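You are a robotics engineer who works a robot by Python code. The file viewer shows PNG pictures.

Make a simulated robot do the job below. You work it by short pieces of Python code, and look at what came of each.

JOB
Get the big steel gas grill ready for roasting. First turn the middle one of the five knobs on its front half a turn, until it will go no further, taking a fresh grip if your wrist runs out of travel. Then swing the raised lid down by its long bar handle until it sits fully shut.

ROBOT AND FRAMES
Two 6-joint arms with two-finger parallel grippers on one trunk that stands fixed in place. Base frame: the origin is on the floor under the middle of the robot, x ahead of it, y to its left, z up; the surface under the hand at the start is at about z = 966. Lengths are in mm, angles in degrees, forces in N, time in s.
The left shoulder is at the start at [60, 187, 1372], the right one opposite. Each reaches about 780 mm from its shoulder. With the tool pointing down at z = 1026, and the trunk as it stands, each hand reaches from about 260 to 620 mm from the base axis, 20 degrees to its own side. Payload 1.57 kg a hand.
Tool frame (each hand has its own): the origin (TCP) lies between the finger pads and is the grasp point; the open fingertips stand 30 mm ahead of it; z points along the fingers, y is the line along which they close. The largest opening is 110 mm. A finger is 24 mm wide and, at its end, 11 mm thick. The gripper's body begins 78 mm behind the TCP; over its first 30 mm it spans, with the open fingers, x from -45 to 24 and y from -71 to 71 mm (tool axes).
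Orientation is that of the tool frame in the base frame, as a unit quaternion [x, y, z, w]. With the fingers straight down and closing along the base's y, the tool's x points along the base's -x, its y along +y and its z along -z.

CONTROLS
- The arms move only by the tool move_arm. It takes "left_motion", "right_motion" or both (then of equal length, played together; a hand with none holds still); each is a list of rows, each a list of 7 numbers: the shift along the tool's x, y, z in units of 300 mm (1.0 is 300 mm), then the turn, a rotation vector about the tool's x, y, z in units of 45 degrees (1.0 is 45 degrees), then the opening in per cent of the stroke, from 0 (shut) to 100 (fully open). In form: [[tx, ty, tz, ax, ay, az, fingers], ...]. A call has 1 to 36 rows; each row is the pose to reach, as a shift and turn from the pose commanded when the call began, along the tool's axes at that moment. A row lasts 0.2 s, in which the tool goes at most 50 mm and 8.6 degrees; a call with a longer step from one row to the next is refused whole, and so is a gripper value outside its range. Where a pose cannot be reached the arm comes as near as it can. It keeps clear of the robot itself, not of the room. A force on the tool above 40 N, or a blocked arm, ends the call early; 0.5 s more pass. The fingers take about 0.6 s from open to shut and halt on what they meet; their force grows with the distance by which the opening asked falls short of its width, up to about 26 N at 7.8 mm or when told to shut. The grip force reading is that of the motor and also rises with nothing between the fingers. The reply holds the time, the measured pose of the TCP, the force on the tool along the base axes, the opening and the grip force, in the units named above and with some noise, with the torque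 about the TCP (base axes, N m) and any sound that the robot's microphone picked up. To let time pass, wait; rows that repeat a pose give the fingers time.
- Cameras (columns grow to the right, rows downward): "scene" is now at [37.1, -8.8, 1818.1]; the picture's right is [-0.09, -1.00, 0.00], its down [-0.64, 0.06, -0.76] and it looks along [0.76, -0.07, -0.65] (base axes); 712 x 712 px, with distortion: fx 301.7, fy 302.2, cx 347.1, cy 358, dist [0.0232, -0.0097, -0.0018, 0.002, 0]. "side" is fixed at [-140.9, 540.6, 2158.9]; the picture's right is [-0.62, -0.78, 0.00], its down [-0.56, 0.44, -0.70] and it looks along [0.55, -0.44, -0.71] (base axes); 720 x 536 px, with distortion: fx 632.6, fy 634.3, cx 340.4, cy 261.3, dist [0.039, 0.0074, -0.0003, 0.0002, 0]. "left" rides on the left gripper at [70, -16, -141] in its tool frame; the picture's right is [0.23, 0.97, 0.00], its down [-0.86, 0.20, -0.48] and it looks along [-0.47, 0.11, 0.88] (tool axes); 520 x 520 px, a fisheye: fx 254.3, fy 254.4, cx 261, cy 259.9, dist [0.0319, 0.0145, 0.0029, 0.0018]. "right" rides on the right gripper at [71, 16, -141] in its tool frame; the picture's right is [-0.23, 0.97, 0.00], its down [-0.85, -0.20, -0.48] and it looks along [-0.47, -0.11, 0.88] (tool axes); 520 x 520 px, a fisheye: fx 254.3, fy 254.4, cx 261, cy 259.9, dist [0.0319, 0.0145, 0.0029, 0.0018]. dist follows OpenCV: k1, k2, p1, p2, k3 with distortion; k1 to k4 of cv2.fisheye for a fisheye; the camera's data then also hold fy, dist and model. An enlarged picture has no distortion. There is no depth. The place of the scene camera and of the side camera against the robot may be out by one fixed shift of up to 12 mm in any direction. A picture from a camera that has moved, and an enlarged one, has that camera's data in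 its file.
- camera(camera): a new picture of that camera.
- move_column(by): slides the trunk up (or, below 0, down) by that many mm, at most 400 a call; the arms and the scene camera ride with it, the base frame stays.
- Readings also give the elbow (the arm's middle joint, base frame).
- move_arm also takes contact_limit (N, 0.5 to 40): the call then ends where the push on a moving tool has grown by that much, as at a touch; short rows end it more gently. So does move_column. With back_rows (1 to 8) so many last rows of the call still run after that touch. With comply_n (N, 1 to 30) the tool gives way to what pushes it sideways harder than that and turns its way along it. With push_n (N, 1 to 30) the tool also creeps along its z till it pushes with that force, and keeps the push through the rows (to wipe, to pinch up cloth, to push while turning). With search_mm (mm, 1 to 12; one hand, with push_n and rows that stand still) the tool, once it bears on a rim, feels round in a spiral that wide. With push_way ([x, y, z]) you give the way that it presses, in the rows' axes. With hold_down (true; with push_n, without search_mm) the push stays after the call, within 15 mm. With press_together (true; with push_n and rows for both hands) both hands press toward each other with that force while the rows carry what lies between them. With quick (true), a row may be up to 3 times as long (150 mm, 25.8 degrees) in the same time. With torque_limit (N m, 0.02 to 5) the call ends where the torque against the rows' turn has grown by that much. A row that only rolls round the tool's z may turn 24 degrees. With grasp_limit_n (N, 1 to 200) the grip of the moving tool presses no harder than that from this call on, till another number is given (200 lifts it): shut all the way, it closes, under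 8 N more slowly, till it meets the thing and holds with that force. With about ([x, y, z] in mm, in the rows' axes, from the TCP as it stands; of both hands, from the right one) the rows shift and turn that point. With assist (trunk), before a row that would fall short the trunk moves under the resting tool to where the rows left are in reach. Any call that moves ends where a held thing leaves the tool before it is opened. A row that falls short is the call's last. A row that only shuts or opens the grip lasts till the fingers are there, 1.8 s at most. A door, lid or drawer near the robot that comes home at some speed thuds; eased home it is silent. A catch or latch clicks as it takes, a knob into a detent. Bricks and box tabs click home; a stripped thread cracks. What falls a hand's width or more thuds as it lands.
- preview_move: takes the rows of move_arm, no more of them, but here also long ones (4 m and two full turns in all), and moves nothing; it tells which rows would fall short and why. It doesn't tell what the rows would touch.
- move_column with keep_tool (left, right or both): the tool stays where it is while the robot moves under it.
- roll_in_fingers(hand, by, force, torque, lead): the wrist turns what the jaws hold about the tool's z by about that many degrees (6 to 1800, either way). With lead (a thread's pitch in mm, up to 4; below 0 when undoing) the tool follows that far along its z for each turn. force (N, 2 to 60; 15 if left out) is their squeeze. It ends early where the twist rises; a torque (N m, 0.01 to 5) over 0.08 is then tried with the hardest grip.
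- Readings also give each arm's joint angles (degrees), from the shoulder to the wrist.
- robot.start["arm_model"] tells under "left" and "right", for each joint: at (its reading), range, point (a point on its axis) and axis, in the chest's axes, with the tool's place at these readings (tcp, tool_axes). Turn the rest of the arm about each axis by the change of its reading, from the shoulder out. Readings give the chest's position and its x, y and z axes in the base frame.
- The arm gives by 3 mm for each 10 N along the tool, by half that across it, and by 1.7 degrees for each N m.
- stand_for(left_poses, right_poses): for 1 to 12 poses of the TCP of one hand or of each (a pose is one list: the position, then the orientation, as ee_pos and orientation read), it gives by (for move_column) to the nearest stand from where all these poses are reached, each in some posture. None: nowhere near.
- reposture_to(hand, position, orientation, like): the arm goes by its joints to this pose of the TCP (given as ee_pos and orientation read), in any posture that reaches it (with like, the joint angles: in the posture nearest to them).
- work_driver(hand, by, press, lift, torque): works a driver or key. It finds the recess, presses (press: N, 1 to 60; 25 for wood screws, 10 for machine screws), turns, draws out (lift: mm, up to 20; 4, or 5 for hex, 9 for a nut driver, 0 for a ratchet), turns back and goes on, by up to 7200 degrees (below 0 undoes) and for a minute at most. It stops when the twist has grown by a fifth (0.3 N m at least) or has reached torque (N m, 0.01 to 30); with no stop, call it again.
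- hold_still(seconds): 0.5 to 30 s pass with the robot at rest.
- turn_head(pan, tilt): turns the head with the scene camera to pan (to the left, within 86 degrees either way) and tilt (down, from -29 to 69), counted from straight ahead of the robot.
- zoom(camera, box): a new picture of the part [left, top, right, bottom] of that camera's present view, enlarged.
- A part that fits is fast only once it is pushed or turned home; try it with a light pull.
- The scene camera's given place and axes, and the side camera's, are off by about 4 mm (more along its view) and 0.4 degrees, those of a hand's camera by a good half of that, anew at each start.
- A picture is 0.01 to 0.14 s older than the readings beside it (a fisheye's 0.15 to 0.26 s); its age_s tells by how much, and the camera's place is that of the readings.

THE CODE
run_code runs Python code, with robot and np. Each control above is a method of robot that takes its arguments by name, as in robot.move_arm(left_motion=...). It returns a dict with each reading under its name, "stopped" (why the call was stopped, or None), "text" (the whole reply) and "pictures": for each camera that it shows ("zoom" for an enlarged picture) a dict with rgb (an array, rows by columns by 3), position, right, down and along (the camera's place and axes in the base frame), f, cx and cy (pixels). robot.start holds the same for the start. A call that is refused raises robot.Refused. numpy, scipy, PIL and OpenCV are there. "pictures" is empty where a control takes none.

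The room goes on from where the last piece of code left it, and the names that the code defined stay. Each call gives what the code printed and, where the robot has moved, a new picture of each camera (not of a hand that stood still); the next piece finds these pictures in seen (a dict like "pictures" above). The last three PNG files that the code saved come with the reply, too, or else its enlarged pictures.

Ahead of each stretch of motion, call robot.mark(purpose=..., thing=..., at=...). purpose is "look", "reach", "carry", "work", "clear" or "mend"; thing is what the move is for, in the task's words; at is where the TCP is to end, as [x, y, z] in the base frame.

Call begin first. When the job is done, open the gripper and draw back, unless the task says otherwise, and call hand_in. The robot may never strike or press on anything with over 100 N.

Request:
begin()

```text
The code runs in /workdir/runs/start0.
time_s: 0.0
left_ee_pos: [389.5, 189.1, 1452.4]
left_orientation: [0.0, 1.0, 0.0, 0.0]
left_contact_force: [-0.7, -0.2, 0.5]
left_torque: [0.0, -0.01, 0.01]
left_gripper_width: 109.9
left_gripper_force: 0.1
left_joint angles: [0.0, 9.1, 0.0, 77.8, 0.0, 93.1, 0.0]
left_elbow: [138.6, 189.8, 1649.1]
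right_ee_pos: [490.9, -187.1, 1294.9]
right_orientation: [0.0, 1.0, 0.0, -0.002]
right_contact_force: [-1.1, 0.4, -0.3]
right_torque: [0.0, -0.03, -0.02]
right_gripper_width: 110.0
right_gripper_force: 0.1
right_joint angles: [0.0, 32.4, 0.0, 77.9, 0.0, 69.6, 0.0]
right_elbow: [238.2, -189.1, 1595.1]
trunk travel left (down, up): [-900.0, 90.0]
chest position: [0.6, 0.3, 1372.2]
chest axes: [[1.0, 0.0, -0.0013], [0.0, 1.0, 0.0], [0.0013, 0.0, 1.0]]
head pan, tilt: [-5.3, 40.1]
at 0 s; pictures: scene, right, left, side
```

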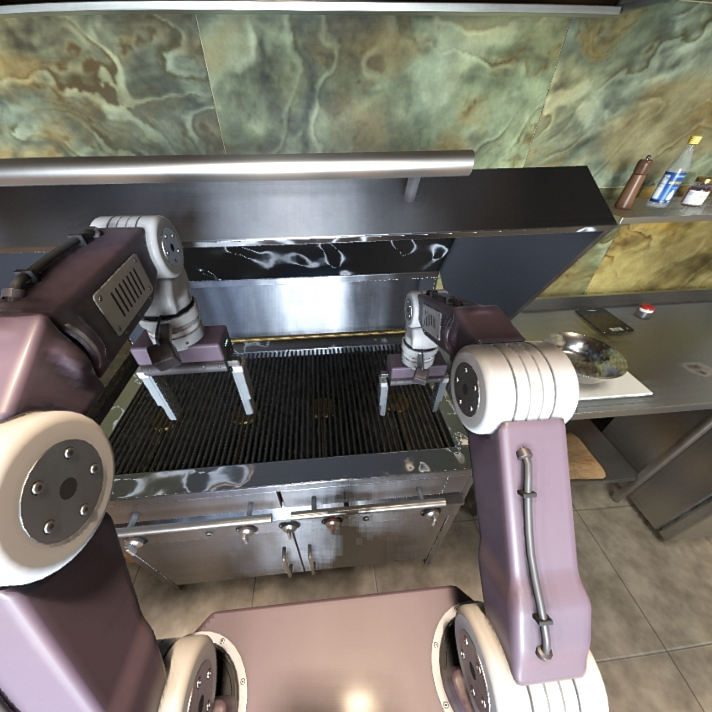

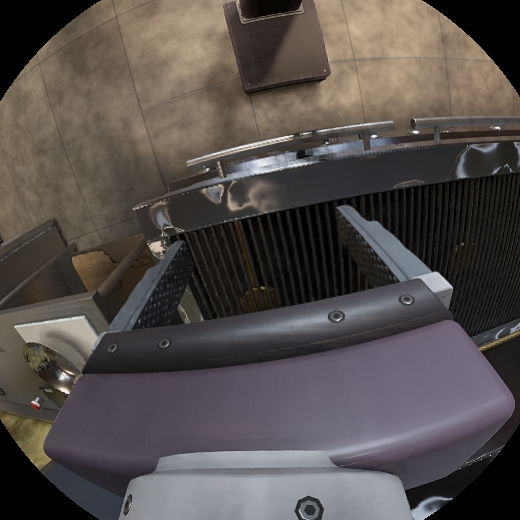

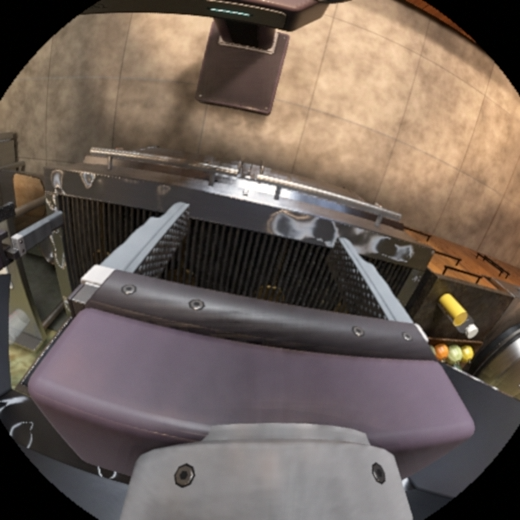

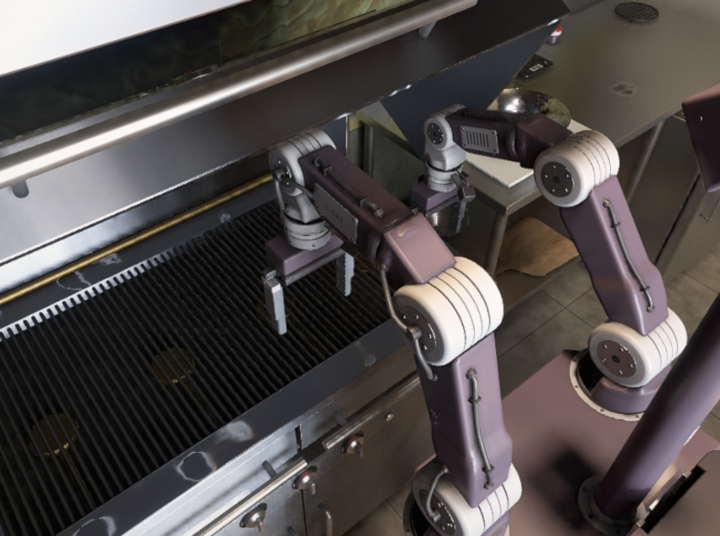

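```python
import numpy as np, json
from PIL import Image
print(robot.start.keys())
print(robot.start["arm_model"])
for k,v in robot.start["pictures"].items():
    print(k,{a:(b if a!='rgb' else b.shape) for a,b in v.items()})
z1=robot.zoom(camera="scene",box=[200,460,380,600])
z2=robot.zoom(camera="side",box=[200,376,420,536])
z3=robot.zoom(camera="scene",box=[100,400,500,620])
for z in (z1,z2,z3):
    print({a:(b if a!='rgb' else b.shape) for a,b in z['pictures']['zoom'].items()})
```

```text
dict_keys(['stopped', 'text', 'time_s', 'left_ee_pos', 'left_orientation', 'left_contact_force', 'left_torque', 'left_gripper_width', 'left_gripper_force', 'left_joint angles', 'left_elbow', 'right_ee_pos', 'right_orientation', 'right_contact_force', 'right_torque', 'right_gripper_width', 'right_gripper_force', 'right_joint angles', 'right_elbow', 'trunk travel left (down, up)', 'chest position', 'chest axes', 'head pan, tilt', 'pictures', 'arm_model'])
{'left': {'at': [-0.01, 9.06, 0.0, 77.81, -0.02, 93.11, 0.04], 'range': [[-129.0, 129.0], [-18.0, 155.0], [0.0, 0.0], [2.0, 147.0], [-164.0, 164.0], [-55.0, 115.0], [-172.0, 172.0]], 'point': [[58.3, 187.4, -99.6], [58.2, 187.4, 0.4], [71.6, 187.4, 85.1], [135.8, 187.4, 277.4], [214.2, 187.3, 315.2], [384.8, 187.3, 324.8], [385.0, 187.3, 254.8]], 'axis': [[-0.0013, 0.0, 1.0], [0.0002, 1.0, 0.0], [0.0, 0.0, 0.0], [0.0002, 1.0, 0.0], [-0.9984, 0.0002, -0.056], [0.0002, 1.0, 0.0003], [-0.0017, -0.0003, 1.0]], 'slides': [False, False, False, False, False, False, False], 'tcp': [385.3, 187.4, 81.8], 'tool_axes': [[-1.0, -0.0005, -0.0017], [-0.0005, 1.0, 0.0003], [0.0017, 0.0003, -1.0]]}, 'right': {'at': [0.0, 32.45, 0.0, 77.89, 0.0, 69.64, 0.0], 'range': [[-129.0, 129.0], [-18.0, 155.0], [0.0, 0.0], [2.0, 147.0], [-164.0, 164.0], [-55.0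, 115.0], [-172.0, 172.0]], 'point': [[58.3, -187.4, -99.6], [58.2, -187.4, 0.4], [104.1, -187.4, 72.8], [239.4, -187.4, 223.8], [326.4, -187.4, 227.3], [486.7, -187.4, 168.1], [486.8, -187.4, 98.1]], 'axis': [[0.0013, 0.0, -1.0], [0.0001, 1.0, 0.0], [0.0, 0.0, 0.0], [0.0001, 1.0, 0.0], [0.9381, 0.0, -0.3463], [0.0, 1.0, -0.0001], [0.0017, -0.0001, -1.0]], 'slides': [False, False, False, False, False, False, False], 'tcp': [487.1, -187.4, -74.9], 'tool_axes': [[-1.0, 0.0, -0.0017], [0.0, 1.0, -0.0001], [0.0017, -0.0001, -1.0]]}}
scene {'position': array([  37.1,   -8.8, 1818.1]), 'right': array([-9.210e-02, -9.958e-01,  1.000e-04]), 'down': array([-0.6425,  0.0593, -0.764 ]), 'along': array([ 0.7608, -0.0704, -0.6452]), 'f': 301.7, 'cx': 347.1, 'cy': 358.0, 'fy': 302.2, 'dist': array([ 0.0232, -0.0097, -0.0018,  0.002 ,  0.    ]), 'model': 'radial', 'age_s': 0.048, 'rgb': (712, 712, 3)}
right {'position': array([ 420.6, -171. , 1435.8]), 'right': array([2.280e-01, 9.736e-01, 6.000e-04]), 'down': array([ 0.8547, -0.2005,  0.4789]), 'along': array([ 0.4663, -0.1087, -0.8779]), 'f': 254.3, 'cx': 261.0, 'cy': 259.9, 'fy': 254.4, 'dist': array([0.0319, 0.0145, 0.0029, 0.0018]), 'model': 'fisheye', 'age_s': 0.211, 'rgb': (520, 520, 3)}
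left {'position': array([ 318.6,  171.9, 1593.2]), 'right': array([-0.2288,  0.9734,  0.0011]), 'down': array([0.855 , 0.2003, 0.4783]), 'along': array([ 0.4654,  0.1105, -0.8781]), 'f': 254.3, 'cx': 261.0, 'cy': 259.9, 'fy': 254.4, 'dist': array([0.0319, 0.0145, 0.0029, 0.0018]), 'model': 'fisheye', 'age_s': 0.168, 'rgb': (520, 520, 3)}
side {'position': array([-140.9,  540.6, 2158.9]), 'right': array([-0.6215, -0.7834,  0.    ]), 'down': array([-0.5571,  0.442 , -0.703 ]), 'along': array([ 0.5508, -0.4369, -0.7112]), 'f': 632.6, 'cx': 340.4, 'cy': 261.3, 'fy': 634.3, 'dist': array([ 0.039 ,  0.0074, -0.0003,  0.0002,  0.    ]), 'model': 'radial', 'age_s': 0.017, 'rgb': (536, 720, 3)}
{'position': array([  37.1,   -8.8, 1818.1]), 'right': array([-9.210e-02, -9.958e-01,  1.000e-04]), 'down': array([-0.6425,  0.0593, -0.764 ]), 'along': array([ 0.7608, -0.0704, -0.6452]), 'f': 1196.5, 'cx': 581.9, 'cy': -321.8, 'age_s': 0.048, 'rgb': (712, 712, 3)}
{'position': array([-140.9,  540.6, 2158.9]), 'right': array([-0.6215, -0.7834,  0.    ]), 'down': array([-0.5571,  0.442 , -0.703 ]), 'along': array([ 0.5508, -0.4369, -0.7112]), 'f': 2075.7, 'cx': 459.1, 'cy': -363.6, 'age_s': 0.017, 'rgb': (540, 720, 3)}
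{'position': array([  37.1,   -8.8, 1818.1]), 'right': array([-9.210e-02, -9.958e-01,  1.000e-04]), 'down': array([-0.6425,  0.0593, -0.764 ]), 'along': array([ 0.7608, -0.0704, -0.6452]), 'f': 539.9, 'cx': 440.5, 'cy': 85.5, 'age_s': 0.048, 'rgb': (712, 712, 3)}
at 0 s; pictures: 002_zoom.png, 003_zoom.png, 004_zoom.png
```

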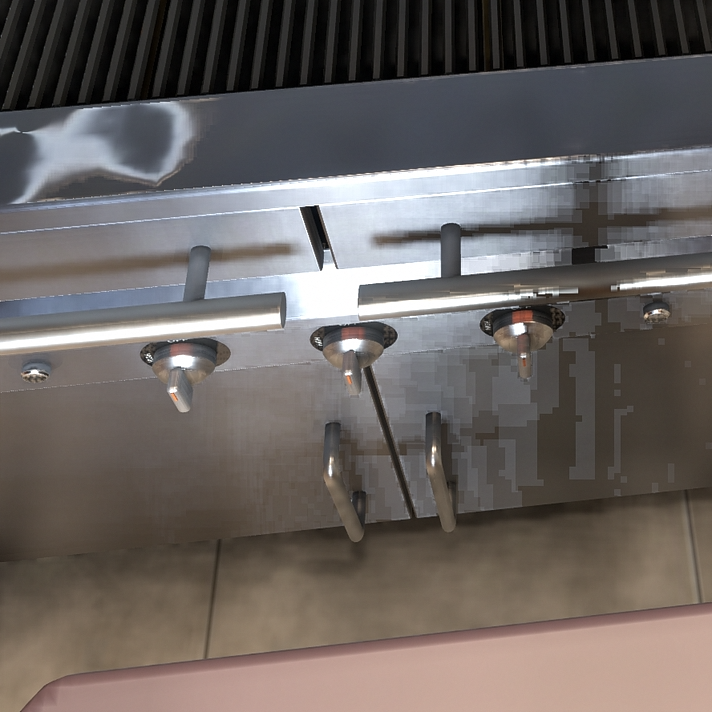

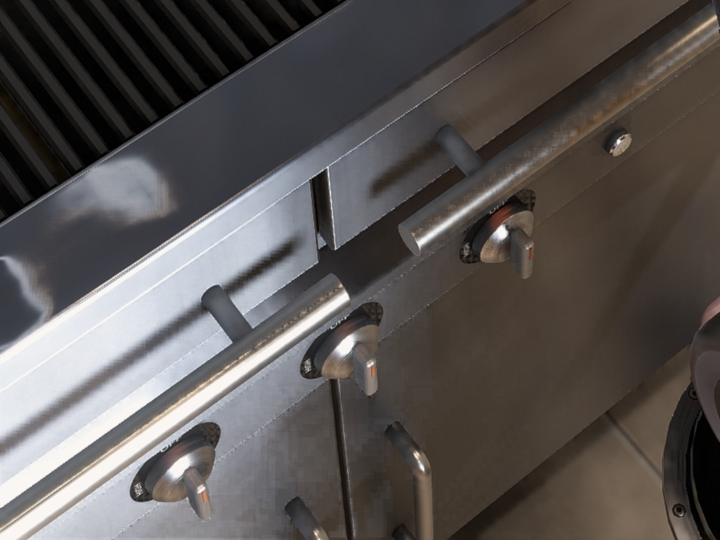

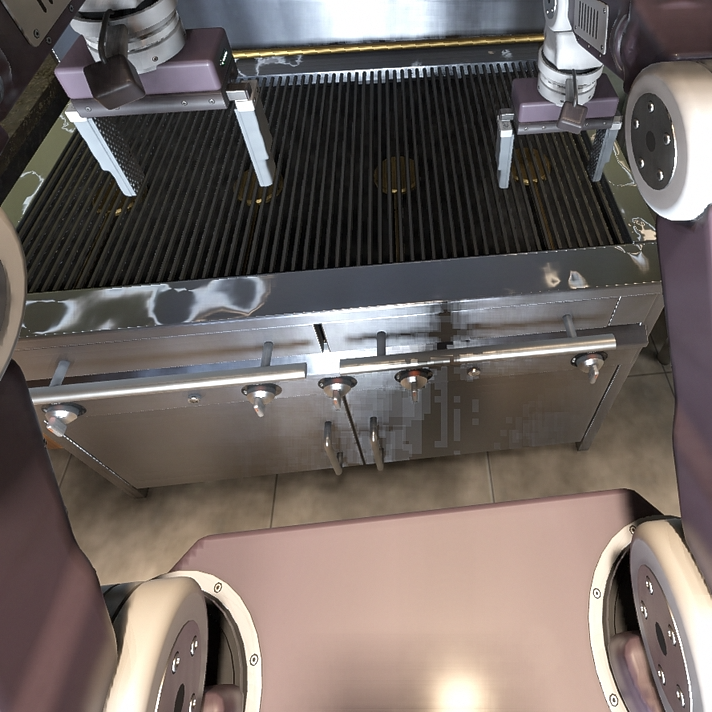

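```python
import cv2
from scipy.spatial.transform import Rotation as R
def ray(c,u,v):
    f=c['f']; fy=c.get('fy',f)
    if 'dist' in c and c.get('model') in ('radial','fisheye'):
        K=np.array([[f,0,c['cx']],[0,fy,c['cy']],[0,0,1.]])
        p=np.array([[[u,v]]],float)
        if c['model']=='fisheye':
            x,y=cv2.fisheye.undistortPoints(p,K,np.array(c['dist'],float).reshape(4,1))[0,0]
        else:
            x,y=cv2.undistortPoints(p,K,np.array(c['dist'],float))[0,0]
    else:
        x=(u-c['cx'])/f; y=(v-c['cy'])/fy
    d=np.array(c['along'])+x*np.array(c['right'])+y*np.array(c['down'])
    return np.array(c['position'],float), d/np.linalg.norm(d)
def proj(c,P):
    P=np.atleast_2d(np.array(P,float))-np.array(c['position'])
    X=np.stack([P@c['right'],P@c['down'],P@c['along']],1)
    f=c['f']; fy=c.get('fy',f)
    K=np.array([[f,0,c['cx']],[0,fy,c['cy']],[0,0,1.]])
    if c.get('model')=='fisheye':
        r=np.hypot(X[:,0],X[:,1]); th=np.arctan2(r,X[:,2]); k=c['dist']
        td=th*(1+k[0]*th**2+k[1]*th**4+k[2]*th**6+k[3]*th**8)
        return np.stack([f*td*X[:,0]/np.maximum(r,1e-9)+c['cx'],fy*td*X[:,1]/np.maximum(r,1e-9)+c['cy']],1)
    d=np.array(c['dist'],float) if c.get('model')=='radial' else np.zeros(5)
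    return cv2.projectPoints(X,np.zeros(3),np.zeros(3),K,d)[0][:,0]
def tri(*rays):
    A=np.zeros((3,3));b=np.zeros(3)
    for o,d in rays:
        M=np.eye(3)-np.outer(d,d);A+=M;b+=M@o
    P=np.linalg.solve(A,b)
    return P.round(1),[round(float(np.linalg.norm(np.cross(P-o,d))),1) for o,d in rays]
def onplane(r,axis,val):
    o,d=r; return (o+d*(val-o[axis])/d[axis]).round(1)
a=robot.zoom(camera="scene",box=[260,500,320,560])['pictures']['zoom']
b=robot.zoom(camera="side",box=[270,450,350,510])['pictures']['zoom']
c1=z1['pictures']['zoom'];c2=z2['pictures']['zoom']
print('mid knob blade outer top', tri(ray(c1,349,372),ray(c2,371,360)))
print('mid knob blade outer bottom', tri(ray(c1,355,396),ray(c2,371,395)))
print('left knob blade', tri(ray(c1,185,411),ray(c2,205,519)))
print('right knob blade', tri(ray(c1,526,378),ray(c2,526,277)))
print('left bar right end', tri(ray(c1,283,311),ray(c2,342,291)))
print('right bar left end', tri(ray(c1,360,302),ray(c2,409,240)))
print('button', tri(ray(c1,657,316),ray(c2,621,145)))
print('door handle', tri(ray(c1,433,415),ray(c2,394,430)))
print('post L', tri(ray(c1,200,252),ray(c2,212,296)))
print('post R', tri(ray(c1,451,229),ray(c2,446,134)))
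```

```text
mid knob blade outer top (array([455.5, 155.3, 683. ]), [4.9, 4.9])
mid knob blade outer bottom (array([456.3, 157. , 625.5]), [5.1, 5.1])
left knob blade (array([457.8, 308.1, 624. ]), [5.7, 5.7])
right knob blade (array([456.8,   2.6, 626.5]), [4.9, 4.9])
left bar right end (array([441.3, 184.4, 848.5]), [5.6, 5.6])
right bar left end (array([443. , 125.7, 848. ]), [5.3, 5.3])
button (array([ 484.6, -120.2,  662.1]), [5.3, 5.3])
door handle (array([507. , 104.6, 403.2]), [7.3, 7.3])
post L (array([493.3, 255.1, 847.9]), [5.5, 5.5])
post R (array([491.8,  54.9, 850.6]), [5.7, 5.7])
at 0 s; pictures: 005_zoom.png, 006_zoom.png
```

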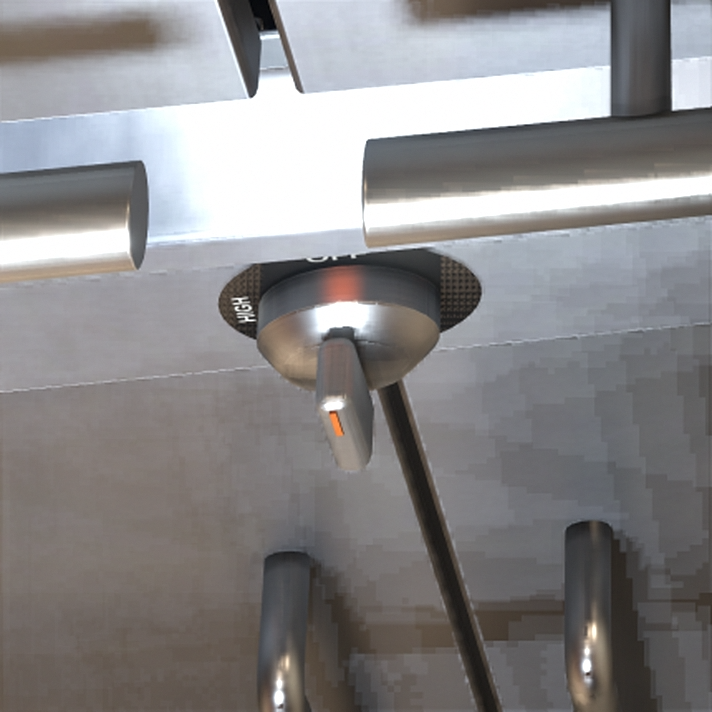

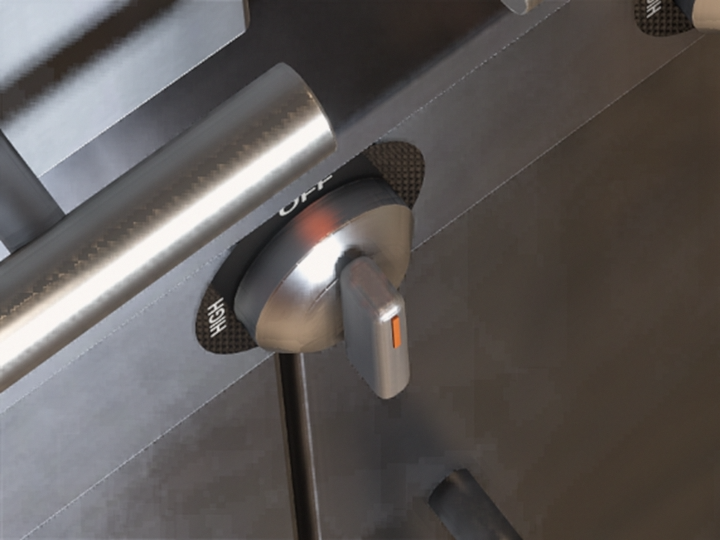

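```python
print('orange top', tri(ray(a,334,411),ray(b,396,317)))
print('orange bot', tri(ray(a,340,436),ray(b,397,347)))
print('blade root top', tri(ray(a,338,335),ray(b,355,260)))
za=robot.zoom(camera="scene",box=[380,120,660,400])['pictures']['zoom']
zb=robot.zoom(camera="side",box=[340,0,620,210])['pictures']['zoom']
zc=robot.zoom(camera="side",box=[0,60,400,360])['pictures']['zoom']
```

```text
orange top (array([453.2, 156.1, 680.1]), [5.7, 5.7])
orange bot (array([452.9, 156.5, 662.7]), [5.6, 5.6])
blade root top (array([472.4, 155.8, 682.7]), [6.1, 6.1])
at 0 s; pictures: 007_zoom.png, 008_zoom.png, 009_zoom.png
```

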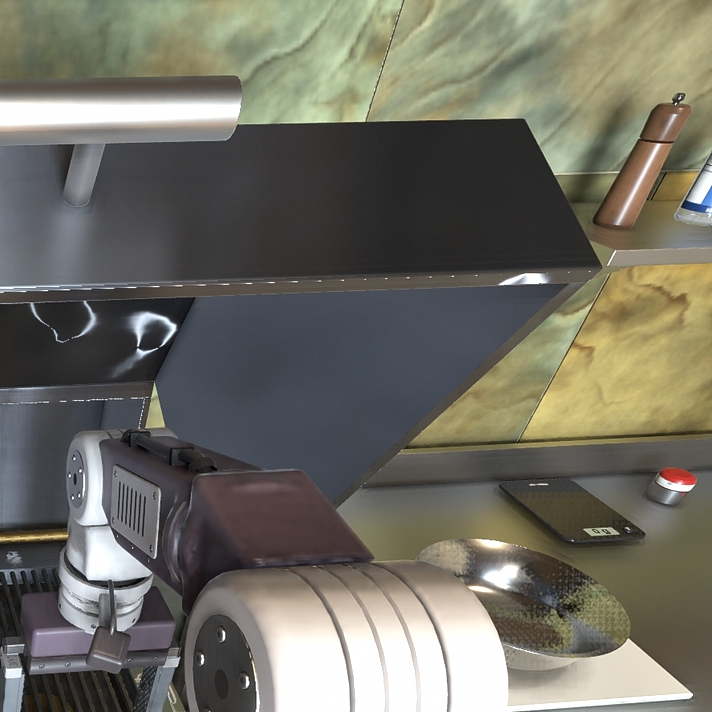

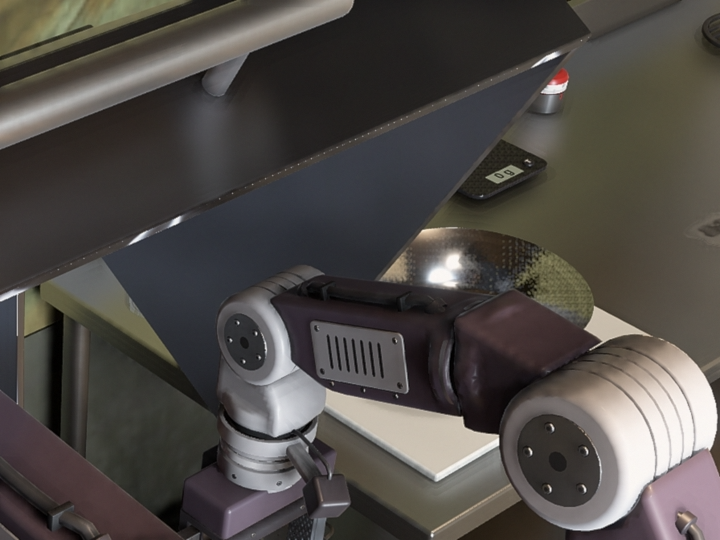

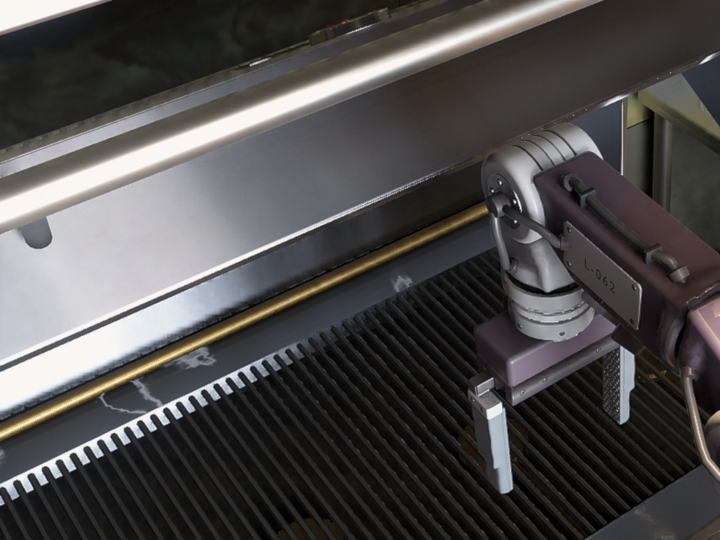

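```python
S=robot.start['pictures']; sc=S['scene']; sd=S['side']
print('lid corner front bottom R', tri(ray(za,600,268),ray(zb,591,36)))
print('post base R', tri(ray(za,77,198),ray(zb,214,86)))
print('bar end R', tri(ray(za,238,107),ray(zb,348,-8)))
print('lid side far corner', tri(ray(za,153,382),ray(zb,103,260)))
print('lid corner top R', ray(za,526,119))
# fingertip check
for hand in('left','right'):
    p=np.array(robot.start[hand+'_ee_pos'])
    for s in(1,-1):
        P=p+[0,s*60.5,-30]
        print(hand,s,P,proj(sc,P).round(1),proj(sd,P).round(1),proj(zc,P).round(1),proj(z3['pictures']['zoom'],P).round(1))
# grill top edge
for px in [(110,477),(290,462),(470,452)]:
    print(px,onplane(ray(sc,*px),2,966))
for px in [(110,497),(290,483),(470,470)]:
    print(px,onplane(ray(sc,*px),2,966))
z4=robot.zoom(camera="scene",box=[0,120,260,380])['pictures']['zoom']
z5=robot.zoom(camera="scene",box=[200,220,480,400])['pictures']['zoom']
z6=robot.zoom(camera="side",box=[220,100,440,350])['pictures']['zoom']
```

```text
lid corner front bottom R (array([ 447.8, -424.2, 1682.8]), [0.1, 0.1])
post base R (array([ 515.8, -143.5, 1707.5]), [0.9, 0.9])
bar end R (array([ 481.6, -211.7, 1756.4]), [0.2, 0.2])
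lid side far corner (array([ 755.3, -294.9, 1453.8]), [33.6, 33.6])
lid corner top R (array([  37.1,   -8.8, 1818.1]), array([ 0.77062755, -0.62591128, -0.11986763]))
left 1 [ 389.5  249.6 1422.4] [[173.5 412.6]] [[272.2 324.3]] [[487.2 475.6]] [[130.8 183. ]]
left -1 [ 389.5  128.6 1422.4] [[247.6 407.4]] [[336.  286.9]] [[602.8 408. ]] [[262.6 173.8]]
right 1 [ 490.9 -126.6 1264.9] [[379.2 410.8]] [[404.9 252.1]] [[727.5 345.3]] [[497.8 179.8]]
right -1 [ 490.9 -247.6 1264.9] [[429.6 407.2]] [[447.6 226.9]] [[804.6 299.8]] [[587.6 173.3]]
(110, 477) [560.8 650.5 966. ]
(290, 462) [560.  121.2 966. ]
(470, 452) [ 544.  -448.3  966. ]
(110, 497) [498.3 620.5 966. ]
(290, 483) [491.9 117.6 966. ]
(470, 470) [ 484.4 -423.4  966. ]
at 0 s; pictures: 010_zoom.png, 011_zoom.png, 012_zoom.png
```

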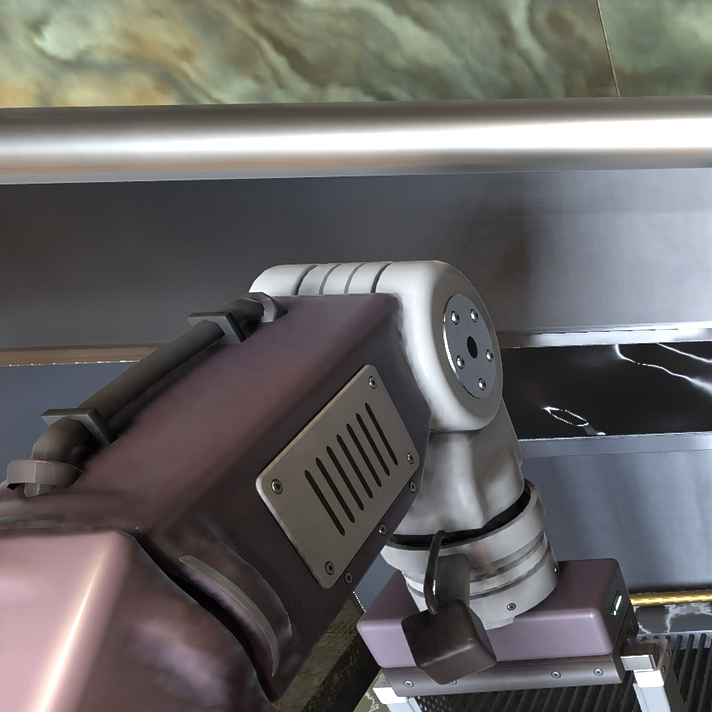

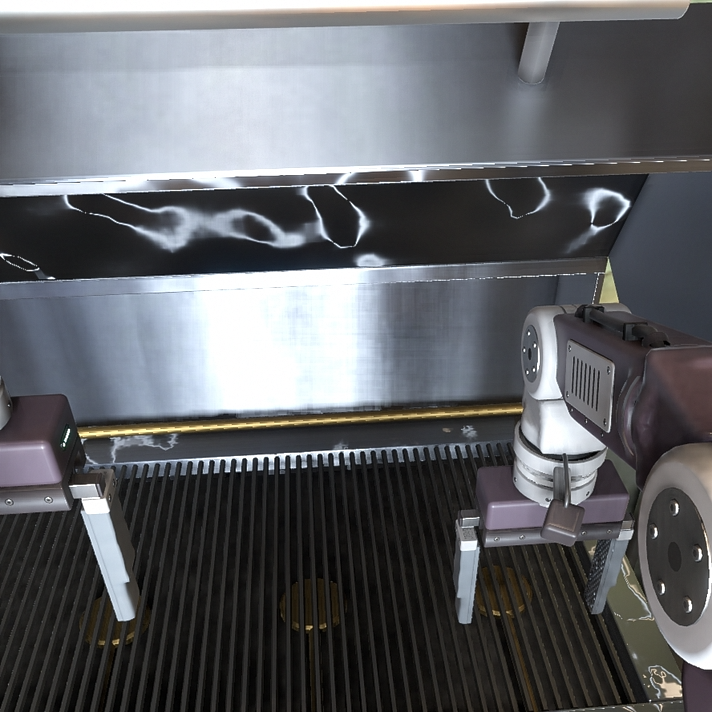

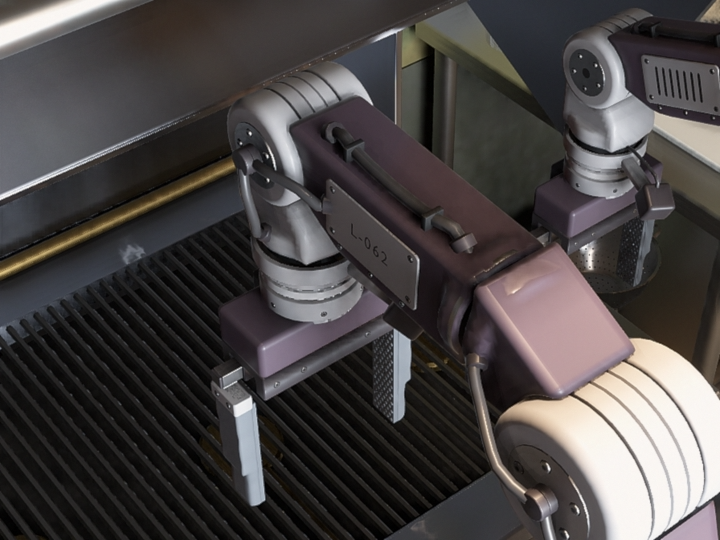

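```python
from PIL import ImageDraw
def finger_pts(p,q,w):
    Rm=R.from_quat(q).as_matrix(); out=[]
    for s in (1,-1):
        out.append([np.array(p)+Rm@np.array([x,s*(w/2+y),30]) for x,y in((-12,0),(12,0),(12,11),(-12,11))])
    return out
def overlay(c,polys,name,pts=()):
    im=Image.fromarray(c['rgb']).copy(); d=ImageDraw.Draw(im)
    for pl in polys:
        uv=proj(c,np.array(pl)); d.line([tuple(x) for x in uv]+[tuple(uv[0])],fill=(255,0,0),width=1)
    for P in pts:
        u,v=proj(c,P)[0]; d.line([u-5,v,u+5,v],fill=(0,255,0)); d.line([u,v-5,u,v+5],fill=(0,255,0))
    im.save(name)
st=robot.start
polys=finger_pts(st['left_ee_pos'],st['left_orientation'],110)+finger_pts(st['right_ee_pos'],st['right_orientation'],110)
f1=robot.zoom(camera="scene",box=[150,330,280,460])['pictures']['zoom']
f2=robot.zoom(camera="scene",box=[345,340,465,460])['pictures']['zoom']
f3=robot.zoom(camera="side",box=[250,250,370,340])['pictures']['zoom']
overlay(f1,polys,'o1.png');overlay(f2,polys,'o2.png');overlay(f3,polys,'o3.png')
for f in(f1,f2,f3):
    print([proj(f,np.array(pl)).round(0).tolist() for pl in polys])
```

```text
[[[161.0, 421.0], [134.0, 482.0], [96.0, 485.0], [124.0, 423.0]], [[521.0, 396.0], [508.0, 456.0], [545.0, 453.0], [557.0, 394.0]], [[1263.0, 420.0], [1273.0, 464.0], [1247.0, 465.0], [1238.0, 422.0]], [[1510.0, 403.0], [1526.0, 445.0], [1551.0, 443.0], [1534.0, 401.0]]]
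[[[-981.0, 397.0], [-1009.0, 463.0], [-1051.0, 466.0], [-1020.0, 399.0]], [[-590.0, 370.0], [-604.0, 434.0], [-564.0, 431.0], [-552.0, 367.0]], [[213.0, 396.0], [224.0, 443.0], [196.0, 445.0], [186.0, 398.0]], [[481.0, 377.0], [498.0, 423.0], [525.0, 421.0], [507.0, 375.0]]]
[[[124.0, 406.0], [179.0, 464.0], [142.0, 486.0], [88.0, 427.0]], [[472.0, 205.0], [528.0, 258.0], [561.0, 238.0], [504.0, 186.0]], [[918.0, -13.0], [966.0, 26.0], [942.0, 41.0], [894.0, 1.0]], [[1150.0, -148.0], [1199.0, -112.0], [1221.0, -126.0], [1172.0, -161.0]]]
at 0 s; pictures: o1.png, o2.png, o3.png
```

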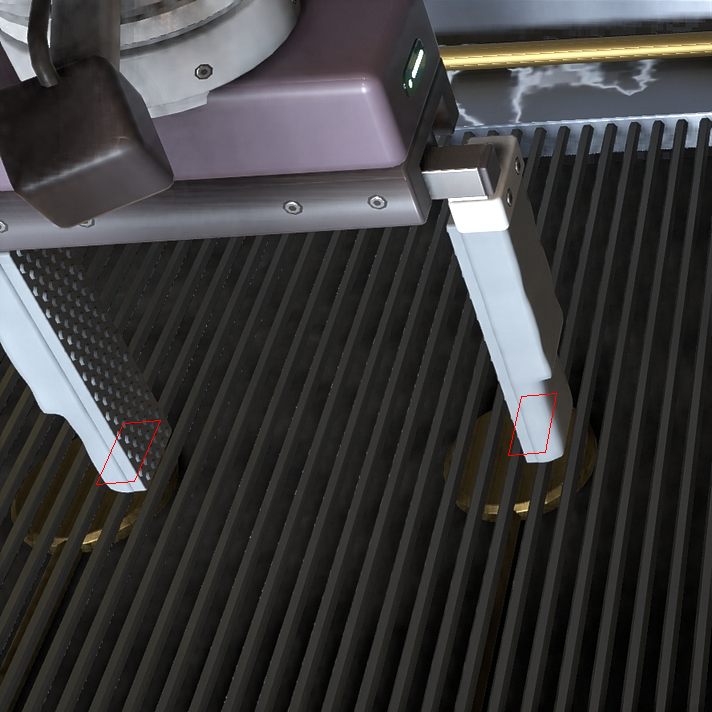

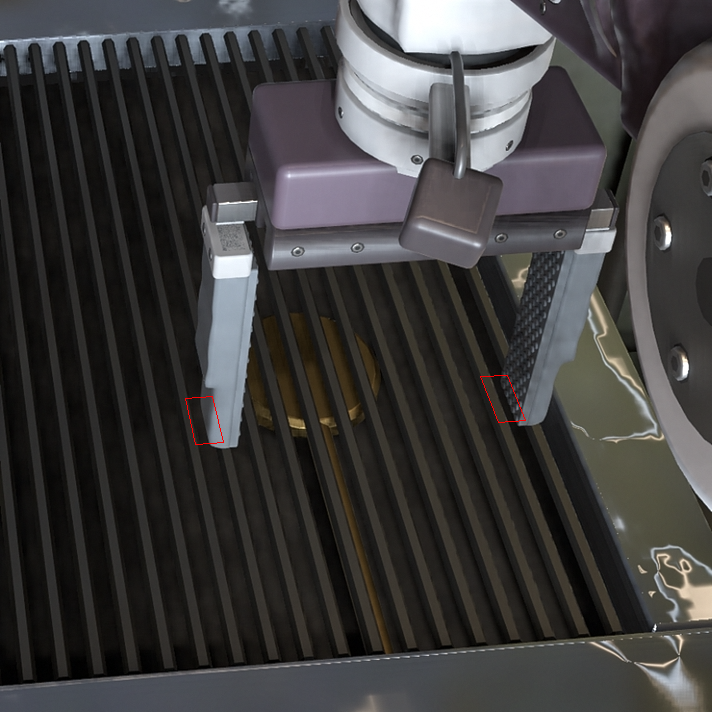

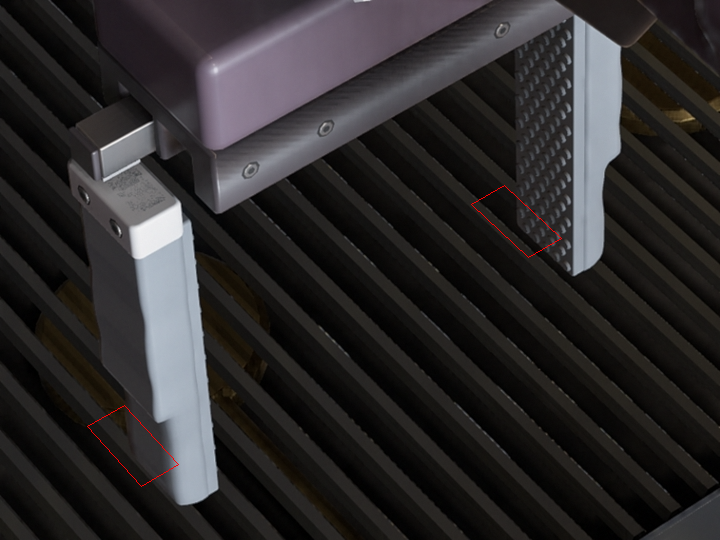

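```python
from scipy.optimize import least_squares
def adj(c,x):
    c=dict(c); Rm=R.from_rotvec(np.radians(x[3:6])).as_matrix()
    c['position']=np.array(c['position'])+x[:3]
    for k in('right','down','along'): c[k]=Rm@np.array(c[k])
    return c
known=[('sc',f1,polys[0][1],(147,490)),('sc',f1,polys[1][1],(527,462)),
       ('sc',f2,polys[2][1],(239,446)),('sc',f2,polys[3][1],(518,425)),
       ('sd',f3,polys[0][1],(219,488)),('sd',f3,polys[1][1],(573,277))]
ties={'orange top':((a,334,411),(b,396,317)),'orange bot':((a,340,436),(b,397,347)),
'lbar':((c1,283,311),(c2,342,291)),'rbar':((c1,360,302),(c2,409,240)),'button':((c1,657,316),(c2,621,145)),
'postL':((c1,200,252),(c2,212,296)),'postR':((c1,451,229),(c2,446,134)),
'lidcorner':((za,600,268),(zb,591,36)),'lidpost':((za,77,198),(zb,214,86)),
'lknob':((c1,185,411),(c2,205,519)),'rknob':((c1,526,378),(c2,526,277)),'door':((c1,433,415),(c2,394,430))}
def cams(x):
    return np.r_[x[:3]+x[3:6],x[6:9]],np.r_[x[:3]+x[9:12],x[12:15]]
def res(x):
    xs,xd=cams(x); r=list(x[:3]/6)+list(x[3:6]/3)+list(x[6:9]/0.25)+list(x[9:12]/3)+list(x[12:15]/0.25)
    for w,c,P,uv in known:
        o,d=ray(adj(c,xs if w=='sc' else xd),*uv); r+=list(np.cross(P-o,d)/1.0)
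    for k,(p,q) in ties.items():
        o1,d1=ray(adj(p[0],xs),*p[1:]);o2,d2=ray(adj(q[0],xd),*q[1:])
        n=np.cross(d1,d2);n/=np.linalg.norm(n); r.append((o1-o2)@n/1.5)
    return np.array(r)
sol=least_squares(res,np.zeros(15),diff_step=None,x_scale=1.0); print(sol.x.round(2),sol.cost)
XS,XD=cams(sol.x)
for k,(p,q) in ties.items():
    print(k,tri(ray(adj(p[0],XS),*p[1:]),ray(adj(q[0],XD),*q[1:])))
hr=robot.zoom(camera="right",box=[280,60,480,260])['pictures']['zoom']
hl=robot.zoom(camera="left",box=[170,100,330,260])['pictures']['zoom']
hr2=robot.zoom(camera="right",box=[100,100,300,300])['pictures']['zoom']
```

```text
[ 6.12  3.43 -0.44 -1.59  1.03 -0.01  0.12  0.11  0.04  3.12 -0.18 -0.1
  0.1  -0.19  0.  ] 5.663708893006756
orange top (array([459.6, 163.2, 684.5]), [0.0, 0.0])
orange bot (array([459.3, 163.6, 667.3]), [0.2, 0.2])
lbar (array([448.1, 191. , 851.5]), [0.3, 0.3])
rbar (array([449.9, 132.5, 850.7]), [0.0, 0.0])
button (array([ 491.3, -112.4,  665.4]), [0.5, 0.5])
postL (array([500. , 261.6, 850.8]), [0.2, 0.2])
postR (array([499. ,  61.7, 852.2]), [0.5, 0.5])
lidcorner (array([ 467.2, -434.1, 1675.6]), [0.0, 0.0])
lidpost (array([ 529.4, -141.7, 1704.9]), [0.4, 0.4])
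lknob (array([464. , 314.7, 629.4]), [0.2, 0.2])
rknob (array([463.1,  10.3, 631.1]), [1.0, 1.0])
door (array([513.1, 112.5, 409.6]), [0.9, 0.9])
at 0 s; pictures: 016_zoom.png, 017_zoom.png, 018_zoom.png
```

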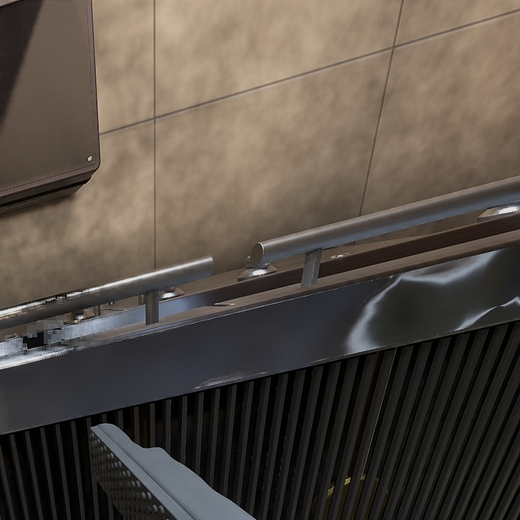

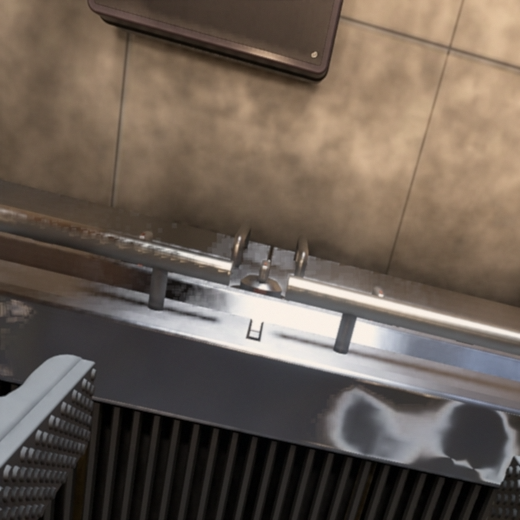

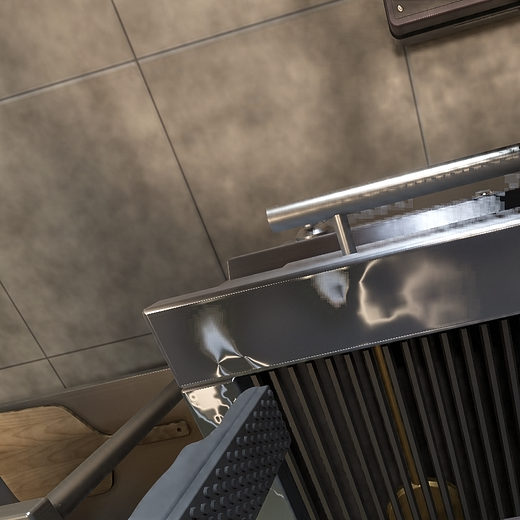

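```python
SC=lambda c:adj(c,XS); SD=lambda c:adj(c,XD)
print('lbar',tri(ray(SC(c1),283,311),ray(hr,256,254),ray(hl,287,288)))
print('rbar',tri(ray(SC(c1),360,302),ray(hr,212,266),ray(hl,232,272)))
print('knob top in hl',proj(hl,[459.6,163.2,688]), onplane(ray(hl,266,262),2,688))
print('grill corner', tri(ray(hr2,144,311),ray(SC(z3['pictures']['zoom']),661,279)))
for px in [(0,205),(350,172),(712,141)]:
    print('front edge',onplane(ray(SC(c1),*px),2,966))
# lid side outline on y=-434
for n,px in dict(fb=(600,268),ft=(526,119),low=(335,508),low2=(400,447)).items():
    print(n,onplane(ray(SC(za),*px),1,-434))
for n,px in dict(far=(153,382),far2=(195,298),far3=(170,430)).items():
    print(n,onplane(ray(SC(za),*px),1,-415),onplane(ray(SC(za),*px),1,-434))
for n,px in dict(far=(103,260),far2=(215,420),low=(380,278),low2=(450,195)).items():
    print('side',n,onplane(ray(SD(zb),*px),1,-415),onplane(ray(SD(zb),*px),1,-434))
print('backwall top', onplane(ray(SC(z5),607,258),1,-410), onplane(ray(SC(z5),605,273),1,-410))
print('backwall', tri(ray(SC(z5),603,285),ray(SD(z6),400,35)))
for px in [(300,440),(300,450)]:
    print('back',onplane(ray(SC(z5),*px),2,966))
print('bar end', tri(ray(SC(za),238,107),ray(SD(zb),348,-8)))
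def quat(xa,ya,za_): return R.from_matrix(np.array([xa,ya,za_],float).T).as_quat()
def knobq(roll):  # roll about tool z (=+x), 0: camera on top
    return (R.from_quat(quat([0,0,1],[0,-1,0],[1,0,0]))*R.from_euler('z',roll,degrees=True)).as_quat()
for hand in('left','right'):
  for rolls in([0,-45,-90,-135,-180],[180,135,90,45,0],[0],[180]):
    poses=[[455,163,660,*knobq(r)] for r in rolls]+[[400,163,660,*knobq(rolls[0])]]
    try: print(hand,rolls,robot.stand_for(**{hand+'_poses':poses})['text'])
    except Exception as e: print(e)
```

```text
lbar (array([451.6, 193. , 848.5]), [2.2, 2.4, 0.3])
rbar (array([450. , 134.6, 855.1]), [3.2, 4.5, 2.2])
knob top in hl [[263.86908069 264.68985276]] [455.9 165.2 688. ]
grill corner (array([ 482. , -418.4, 1005.6]), [13.2, 13.2])
front edge [493.3 379.5 966. ]
front edge [494.9 128.1 966. ]
front edge [ 494.2 -143.   966. ]
fb [ 467.2 -434.  1675.6]
ft [ 571.4 -434.  1733.3]
low [ 599.  -434.  1426.7]
low2 [ 555.1 -434.  1512.8]
far [1016.2 -415.  1359.8] [1061.2 -434.  1338.6]
far2 [ 943.9 -415.  1497.3] [ 985.7 -434.  1482.5]
far3 [ 930.3 -415.  1332.3] [ 971.4 -434.  1309.9]
side far [ 920.9 -415.  1298.4] [ 941.7 -434.  1281.4]
side far2 [ 750.1 -415.  1203.9] [ 767.6 -434.  1185. ]
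side low [ 588. -415. 1439.] [ 602.2 -434.  1424.8]
side low2 [ 538.3 -415.  1534.3] [ 551.5 -434.  1522. ]
backwall top [1003.5 -410.  1365.2] [ 999.9 -410.  1345. ]
backwall (array([ 958.2, -366.9, 1308.3]), [47.2, 47.2])
back [1157.8   31.   966. ]
back [1128.5   31.5  966. ]
bar end (array([ 495.8, -211.6, 1753.8]), [0.8, 0.8])
left [0, -45, -90, -135, -180] by: None
left [180, 135, 90, 45, 0] by: None
left [0] by: None
left [180] by: None
right [0, -45, -90, -135, -180] by: -700.0
right [180, 135, 90, 45, 0] by: -700.0
right [0] by: -700.0
right [180] by: -700.0
at 0 s; pictures: scene, side
```

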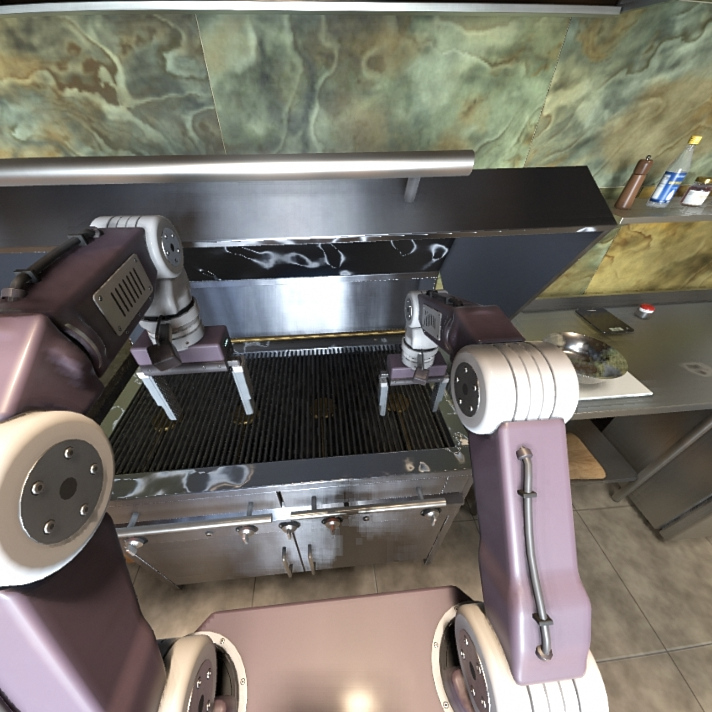

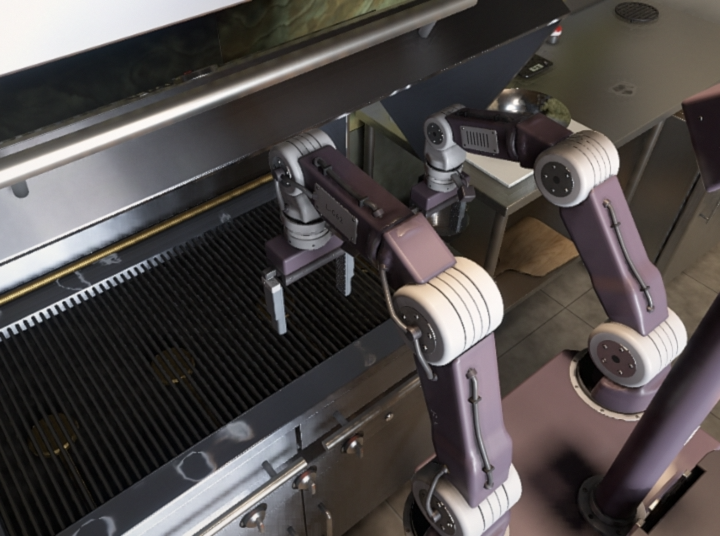

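```python
AM=robot.start['arm_model']
IDX=[0,1,3,4,5,6]
def fk(hand,q,cz=1372.2,full=False):
    m=AM[hand]; Rm=np.eye(3); t=np.zeros(3); pts=[]
    for i in range(7):
        p=np.array(m['point'][i]); pts.append(Rm@p+t)
        if i==2: continue
        ax=np.array(m['axis'][i]); ax=ax/np.linalg.norm(ax)
        Ri=R.from_rotvec(ax*np.radians(q[i]-m['at'][i])).as_matrix()
        t=Rm@(p-Ri@p)+t; Rm=Rm@Ri
    off=np.array([0.6,0.3,cz])
    P=Rm@np.array(m['tcp'])+t+off; Ro=Rm@np.array(m['tool_axes']).T
    if full: return P,Ro,np.array(pts)+off
    return P,Ro
def ik(hand,P,Ro,q0,cz,bound=True):
    rg=np.array(AM[hand]['range'])[IDX]
    def f(x):
        q=np.zeros(7);q[IDX]=x; p,r=fk(hand,q,cz)
        return np.r_[p-P,R.from_matrix(r@Ro.T).as_rotvec()*200]
    x0=np.clip(np.array(q0,float)[IDX],rg[:,0]+1e-3,rg[:,1]-1e-3)
    s=least_squares(f,x0,bounds=(rg[:,0],rg[:,1]) if bound else (-np.inf,np.inf),max_nfev=60)
    q=np.zeros(7);q[IDX]=s.x
    return q,np.linalg.norm(s.fun)
# analytic IK (ideal geometry)
L1,L2,L3=287.7,253.5,243.0
def aik(hand,P,Ro,cz,flip=1):
    sy=187.4 if hand=='left' else -187.4
    W=np.array(P)-L3*Ro[:,2]-np.array([58.9,sy,cz])
    yaw=np.arctan2(W[1],W[0]); r=np.hypot(W[0],W[1]); d=np.hypot(r,W[2])
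    if d>L1+L2-1e-6 or d<100: return None
    rel=np.arccos((d*d-L1*L1-L2*L2)/(2*L1*L2)); sh=np.arccos((L1*L1+d*d-L2*L2)/(2*L1*d))
    j2=np.degrees(np.arctan2(r,W[2])-sh)-6.6; j4=np.degrees(rel)+14.25
    Rf=(R.from_euler('z',yaw)*R.from_euler('y',j2+j4,degrees=True)).as_matrix()
    a5,a6,a7=R.from_matrix(Rf.T@Ro).as_euler('ZYZ',degrees=True)
    if flip<0: a5=(a5+360)%360-180; a6=-a6; a7=(a7+360)%360-180
    s=1 if hand=='left' else -1
    return np.array([s*np.degrees(yaw),j2,0,j4,-s*a5,a6,-s*a7])
for h in('left','right'):
    q=np.array([20,30,0,80,40,50,60.]);P,Ro=fk(h,q);print(h,aik(h,P,Ro,1372.2).round(1))
for cz in (500,550,600,672,750,800,850,900,950,1000):
    for x in(380,465):
        Ro=R.from_quat(knobq(0)).as_matrix()
        q=aik('right',[x,163,660],Ro,cz)
        print(cz,x,None if q is None else (q.round(0),fk('right',q,cz,True)[2][[3,5]].round(0).tolist()))
```

```text
left [20.1 30.   0.  80.  40.1 50.  59.9]
right [20.  29.9  0.  80.  40.  50.  60. ]
500 380 (array([-77.,  19.,   0., 101., -96.,  79., -59.]), [[86.0, -64.0, 759.0], [137.0, 163.0, 660.0]])
500 465 (array([ -65.,   24.,    0.,   93., -102.,   68.,  -60.]), [[121.0, -52.0, 747.0], [222.0, 163.0, 660.0]])
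550 380 (array([-77.,  24.,   0., 107., -98.,  80., -49.]), [[90.0, -44.0, 798.0], [137.0, 163.0, 660.0]])
550 465 (array([ -65.,   29.,    0.,   99., -106.,   70.,  -50.]), [[129.0, -36.0, 785.0], [222.0, 163.0, 660.0]])
600 380 (array([ -77.,   30.,    0.,  110., -100.,   82.,  -39.]), [[96.0, -19.0, 831.0], [137.0, 163.0, 660.0]])
600 465 (array([ -65.,   34.,    0.,  102., -109.,   73.,  -41.]), [[138.0, -16.0, 818.0], [222.0, 163.0, 660.0]])
672 380 (array([ -77.,   41.,    0.,  111., -101.,   84.,  -27.]), [[105.0, 20.0, 867.0], [137.0, 163.0, 660.0]])
672 465 (array([ -65.,   44.,    0.,  103., -111.,   77.,  -30.]), [[153.0, 15.0, 854.0], [222.0, 163.0, 660.0]])
750 380 (array([ -77.,   54.,    0.,  108., -102.,   86.,  -17.]), [[113.0, 59.0, 890.0], [137.0, 163.0, 660.0]])
750 465 (array([ -65.,   57.,    0.,  100., -113.,   81.,  -21.]), [[167.0, 47.0, 878.0], [222.0, 163.0, 660.0]])
800 380 (array([ -77.,   64.,    0.,  104., -102.,   87.,  -12.]), [[118.0, 77.0, 898.0], [137.0, 163.0, 660.0]])
800 465 (array([ -65.,   66.,    0.,   96., -114.,   82.,  -17.]), [[174.0, 62.0, 887.0], [222.0, 163.0, 660.0]])
850 380 (array([ -77.,   73.,    0.,   97., -102.,   88.,  -10.]), [[120.0, 89.0, 902.0], [137.0, 163.0, 660.0]])
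850 465 (array([ -65.,   75.,    0.,   89., -114.,   83.,  -15.]), [[179.0, 71.0, 892.0], [222.0, 163.0, 660.0]])
900 380 (array([ -77.,   83.,    0.,   89., -102.,   88.,   -8.]), [[121.0, 94.0, 903.0], [137.0, 163.0, 660.0]])
900 465 (array([ -65.,   85.,    0.,   80., -114.,   84.,  -14.]), [[180.0, 74.0, 894.0], [222.0, 163.0, 660.0]])
950 380 (array([ -77.,   93.,    0.,   77., -102.,   88.,   -9.]), [[121.0, 90.0, 902.0], [137.0, 163.0, 660.0]])
950 465 (array([ -65.,   95.,    0.,   68., -114.,   83.,  -15.]), [[178.0, 68.0, 891.0], [222.0, 163.0, 660.0]])
1000 380 (array([ -77.,  104.,    0.,   62., -102.,   87.,  -13.]), [[117.0, 75.0, 897.0], [137.0, 163.0, 660.0]])
1000 465 (array([ -65.,  108.,    0.,   50., -113.,   81.,  -20.]), [[169.0, 50.0, 881.0], [222.0, 163.0, 660.0]])
at 0 s; pictures: none, as the robot has not moved
```

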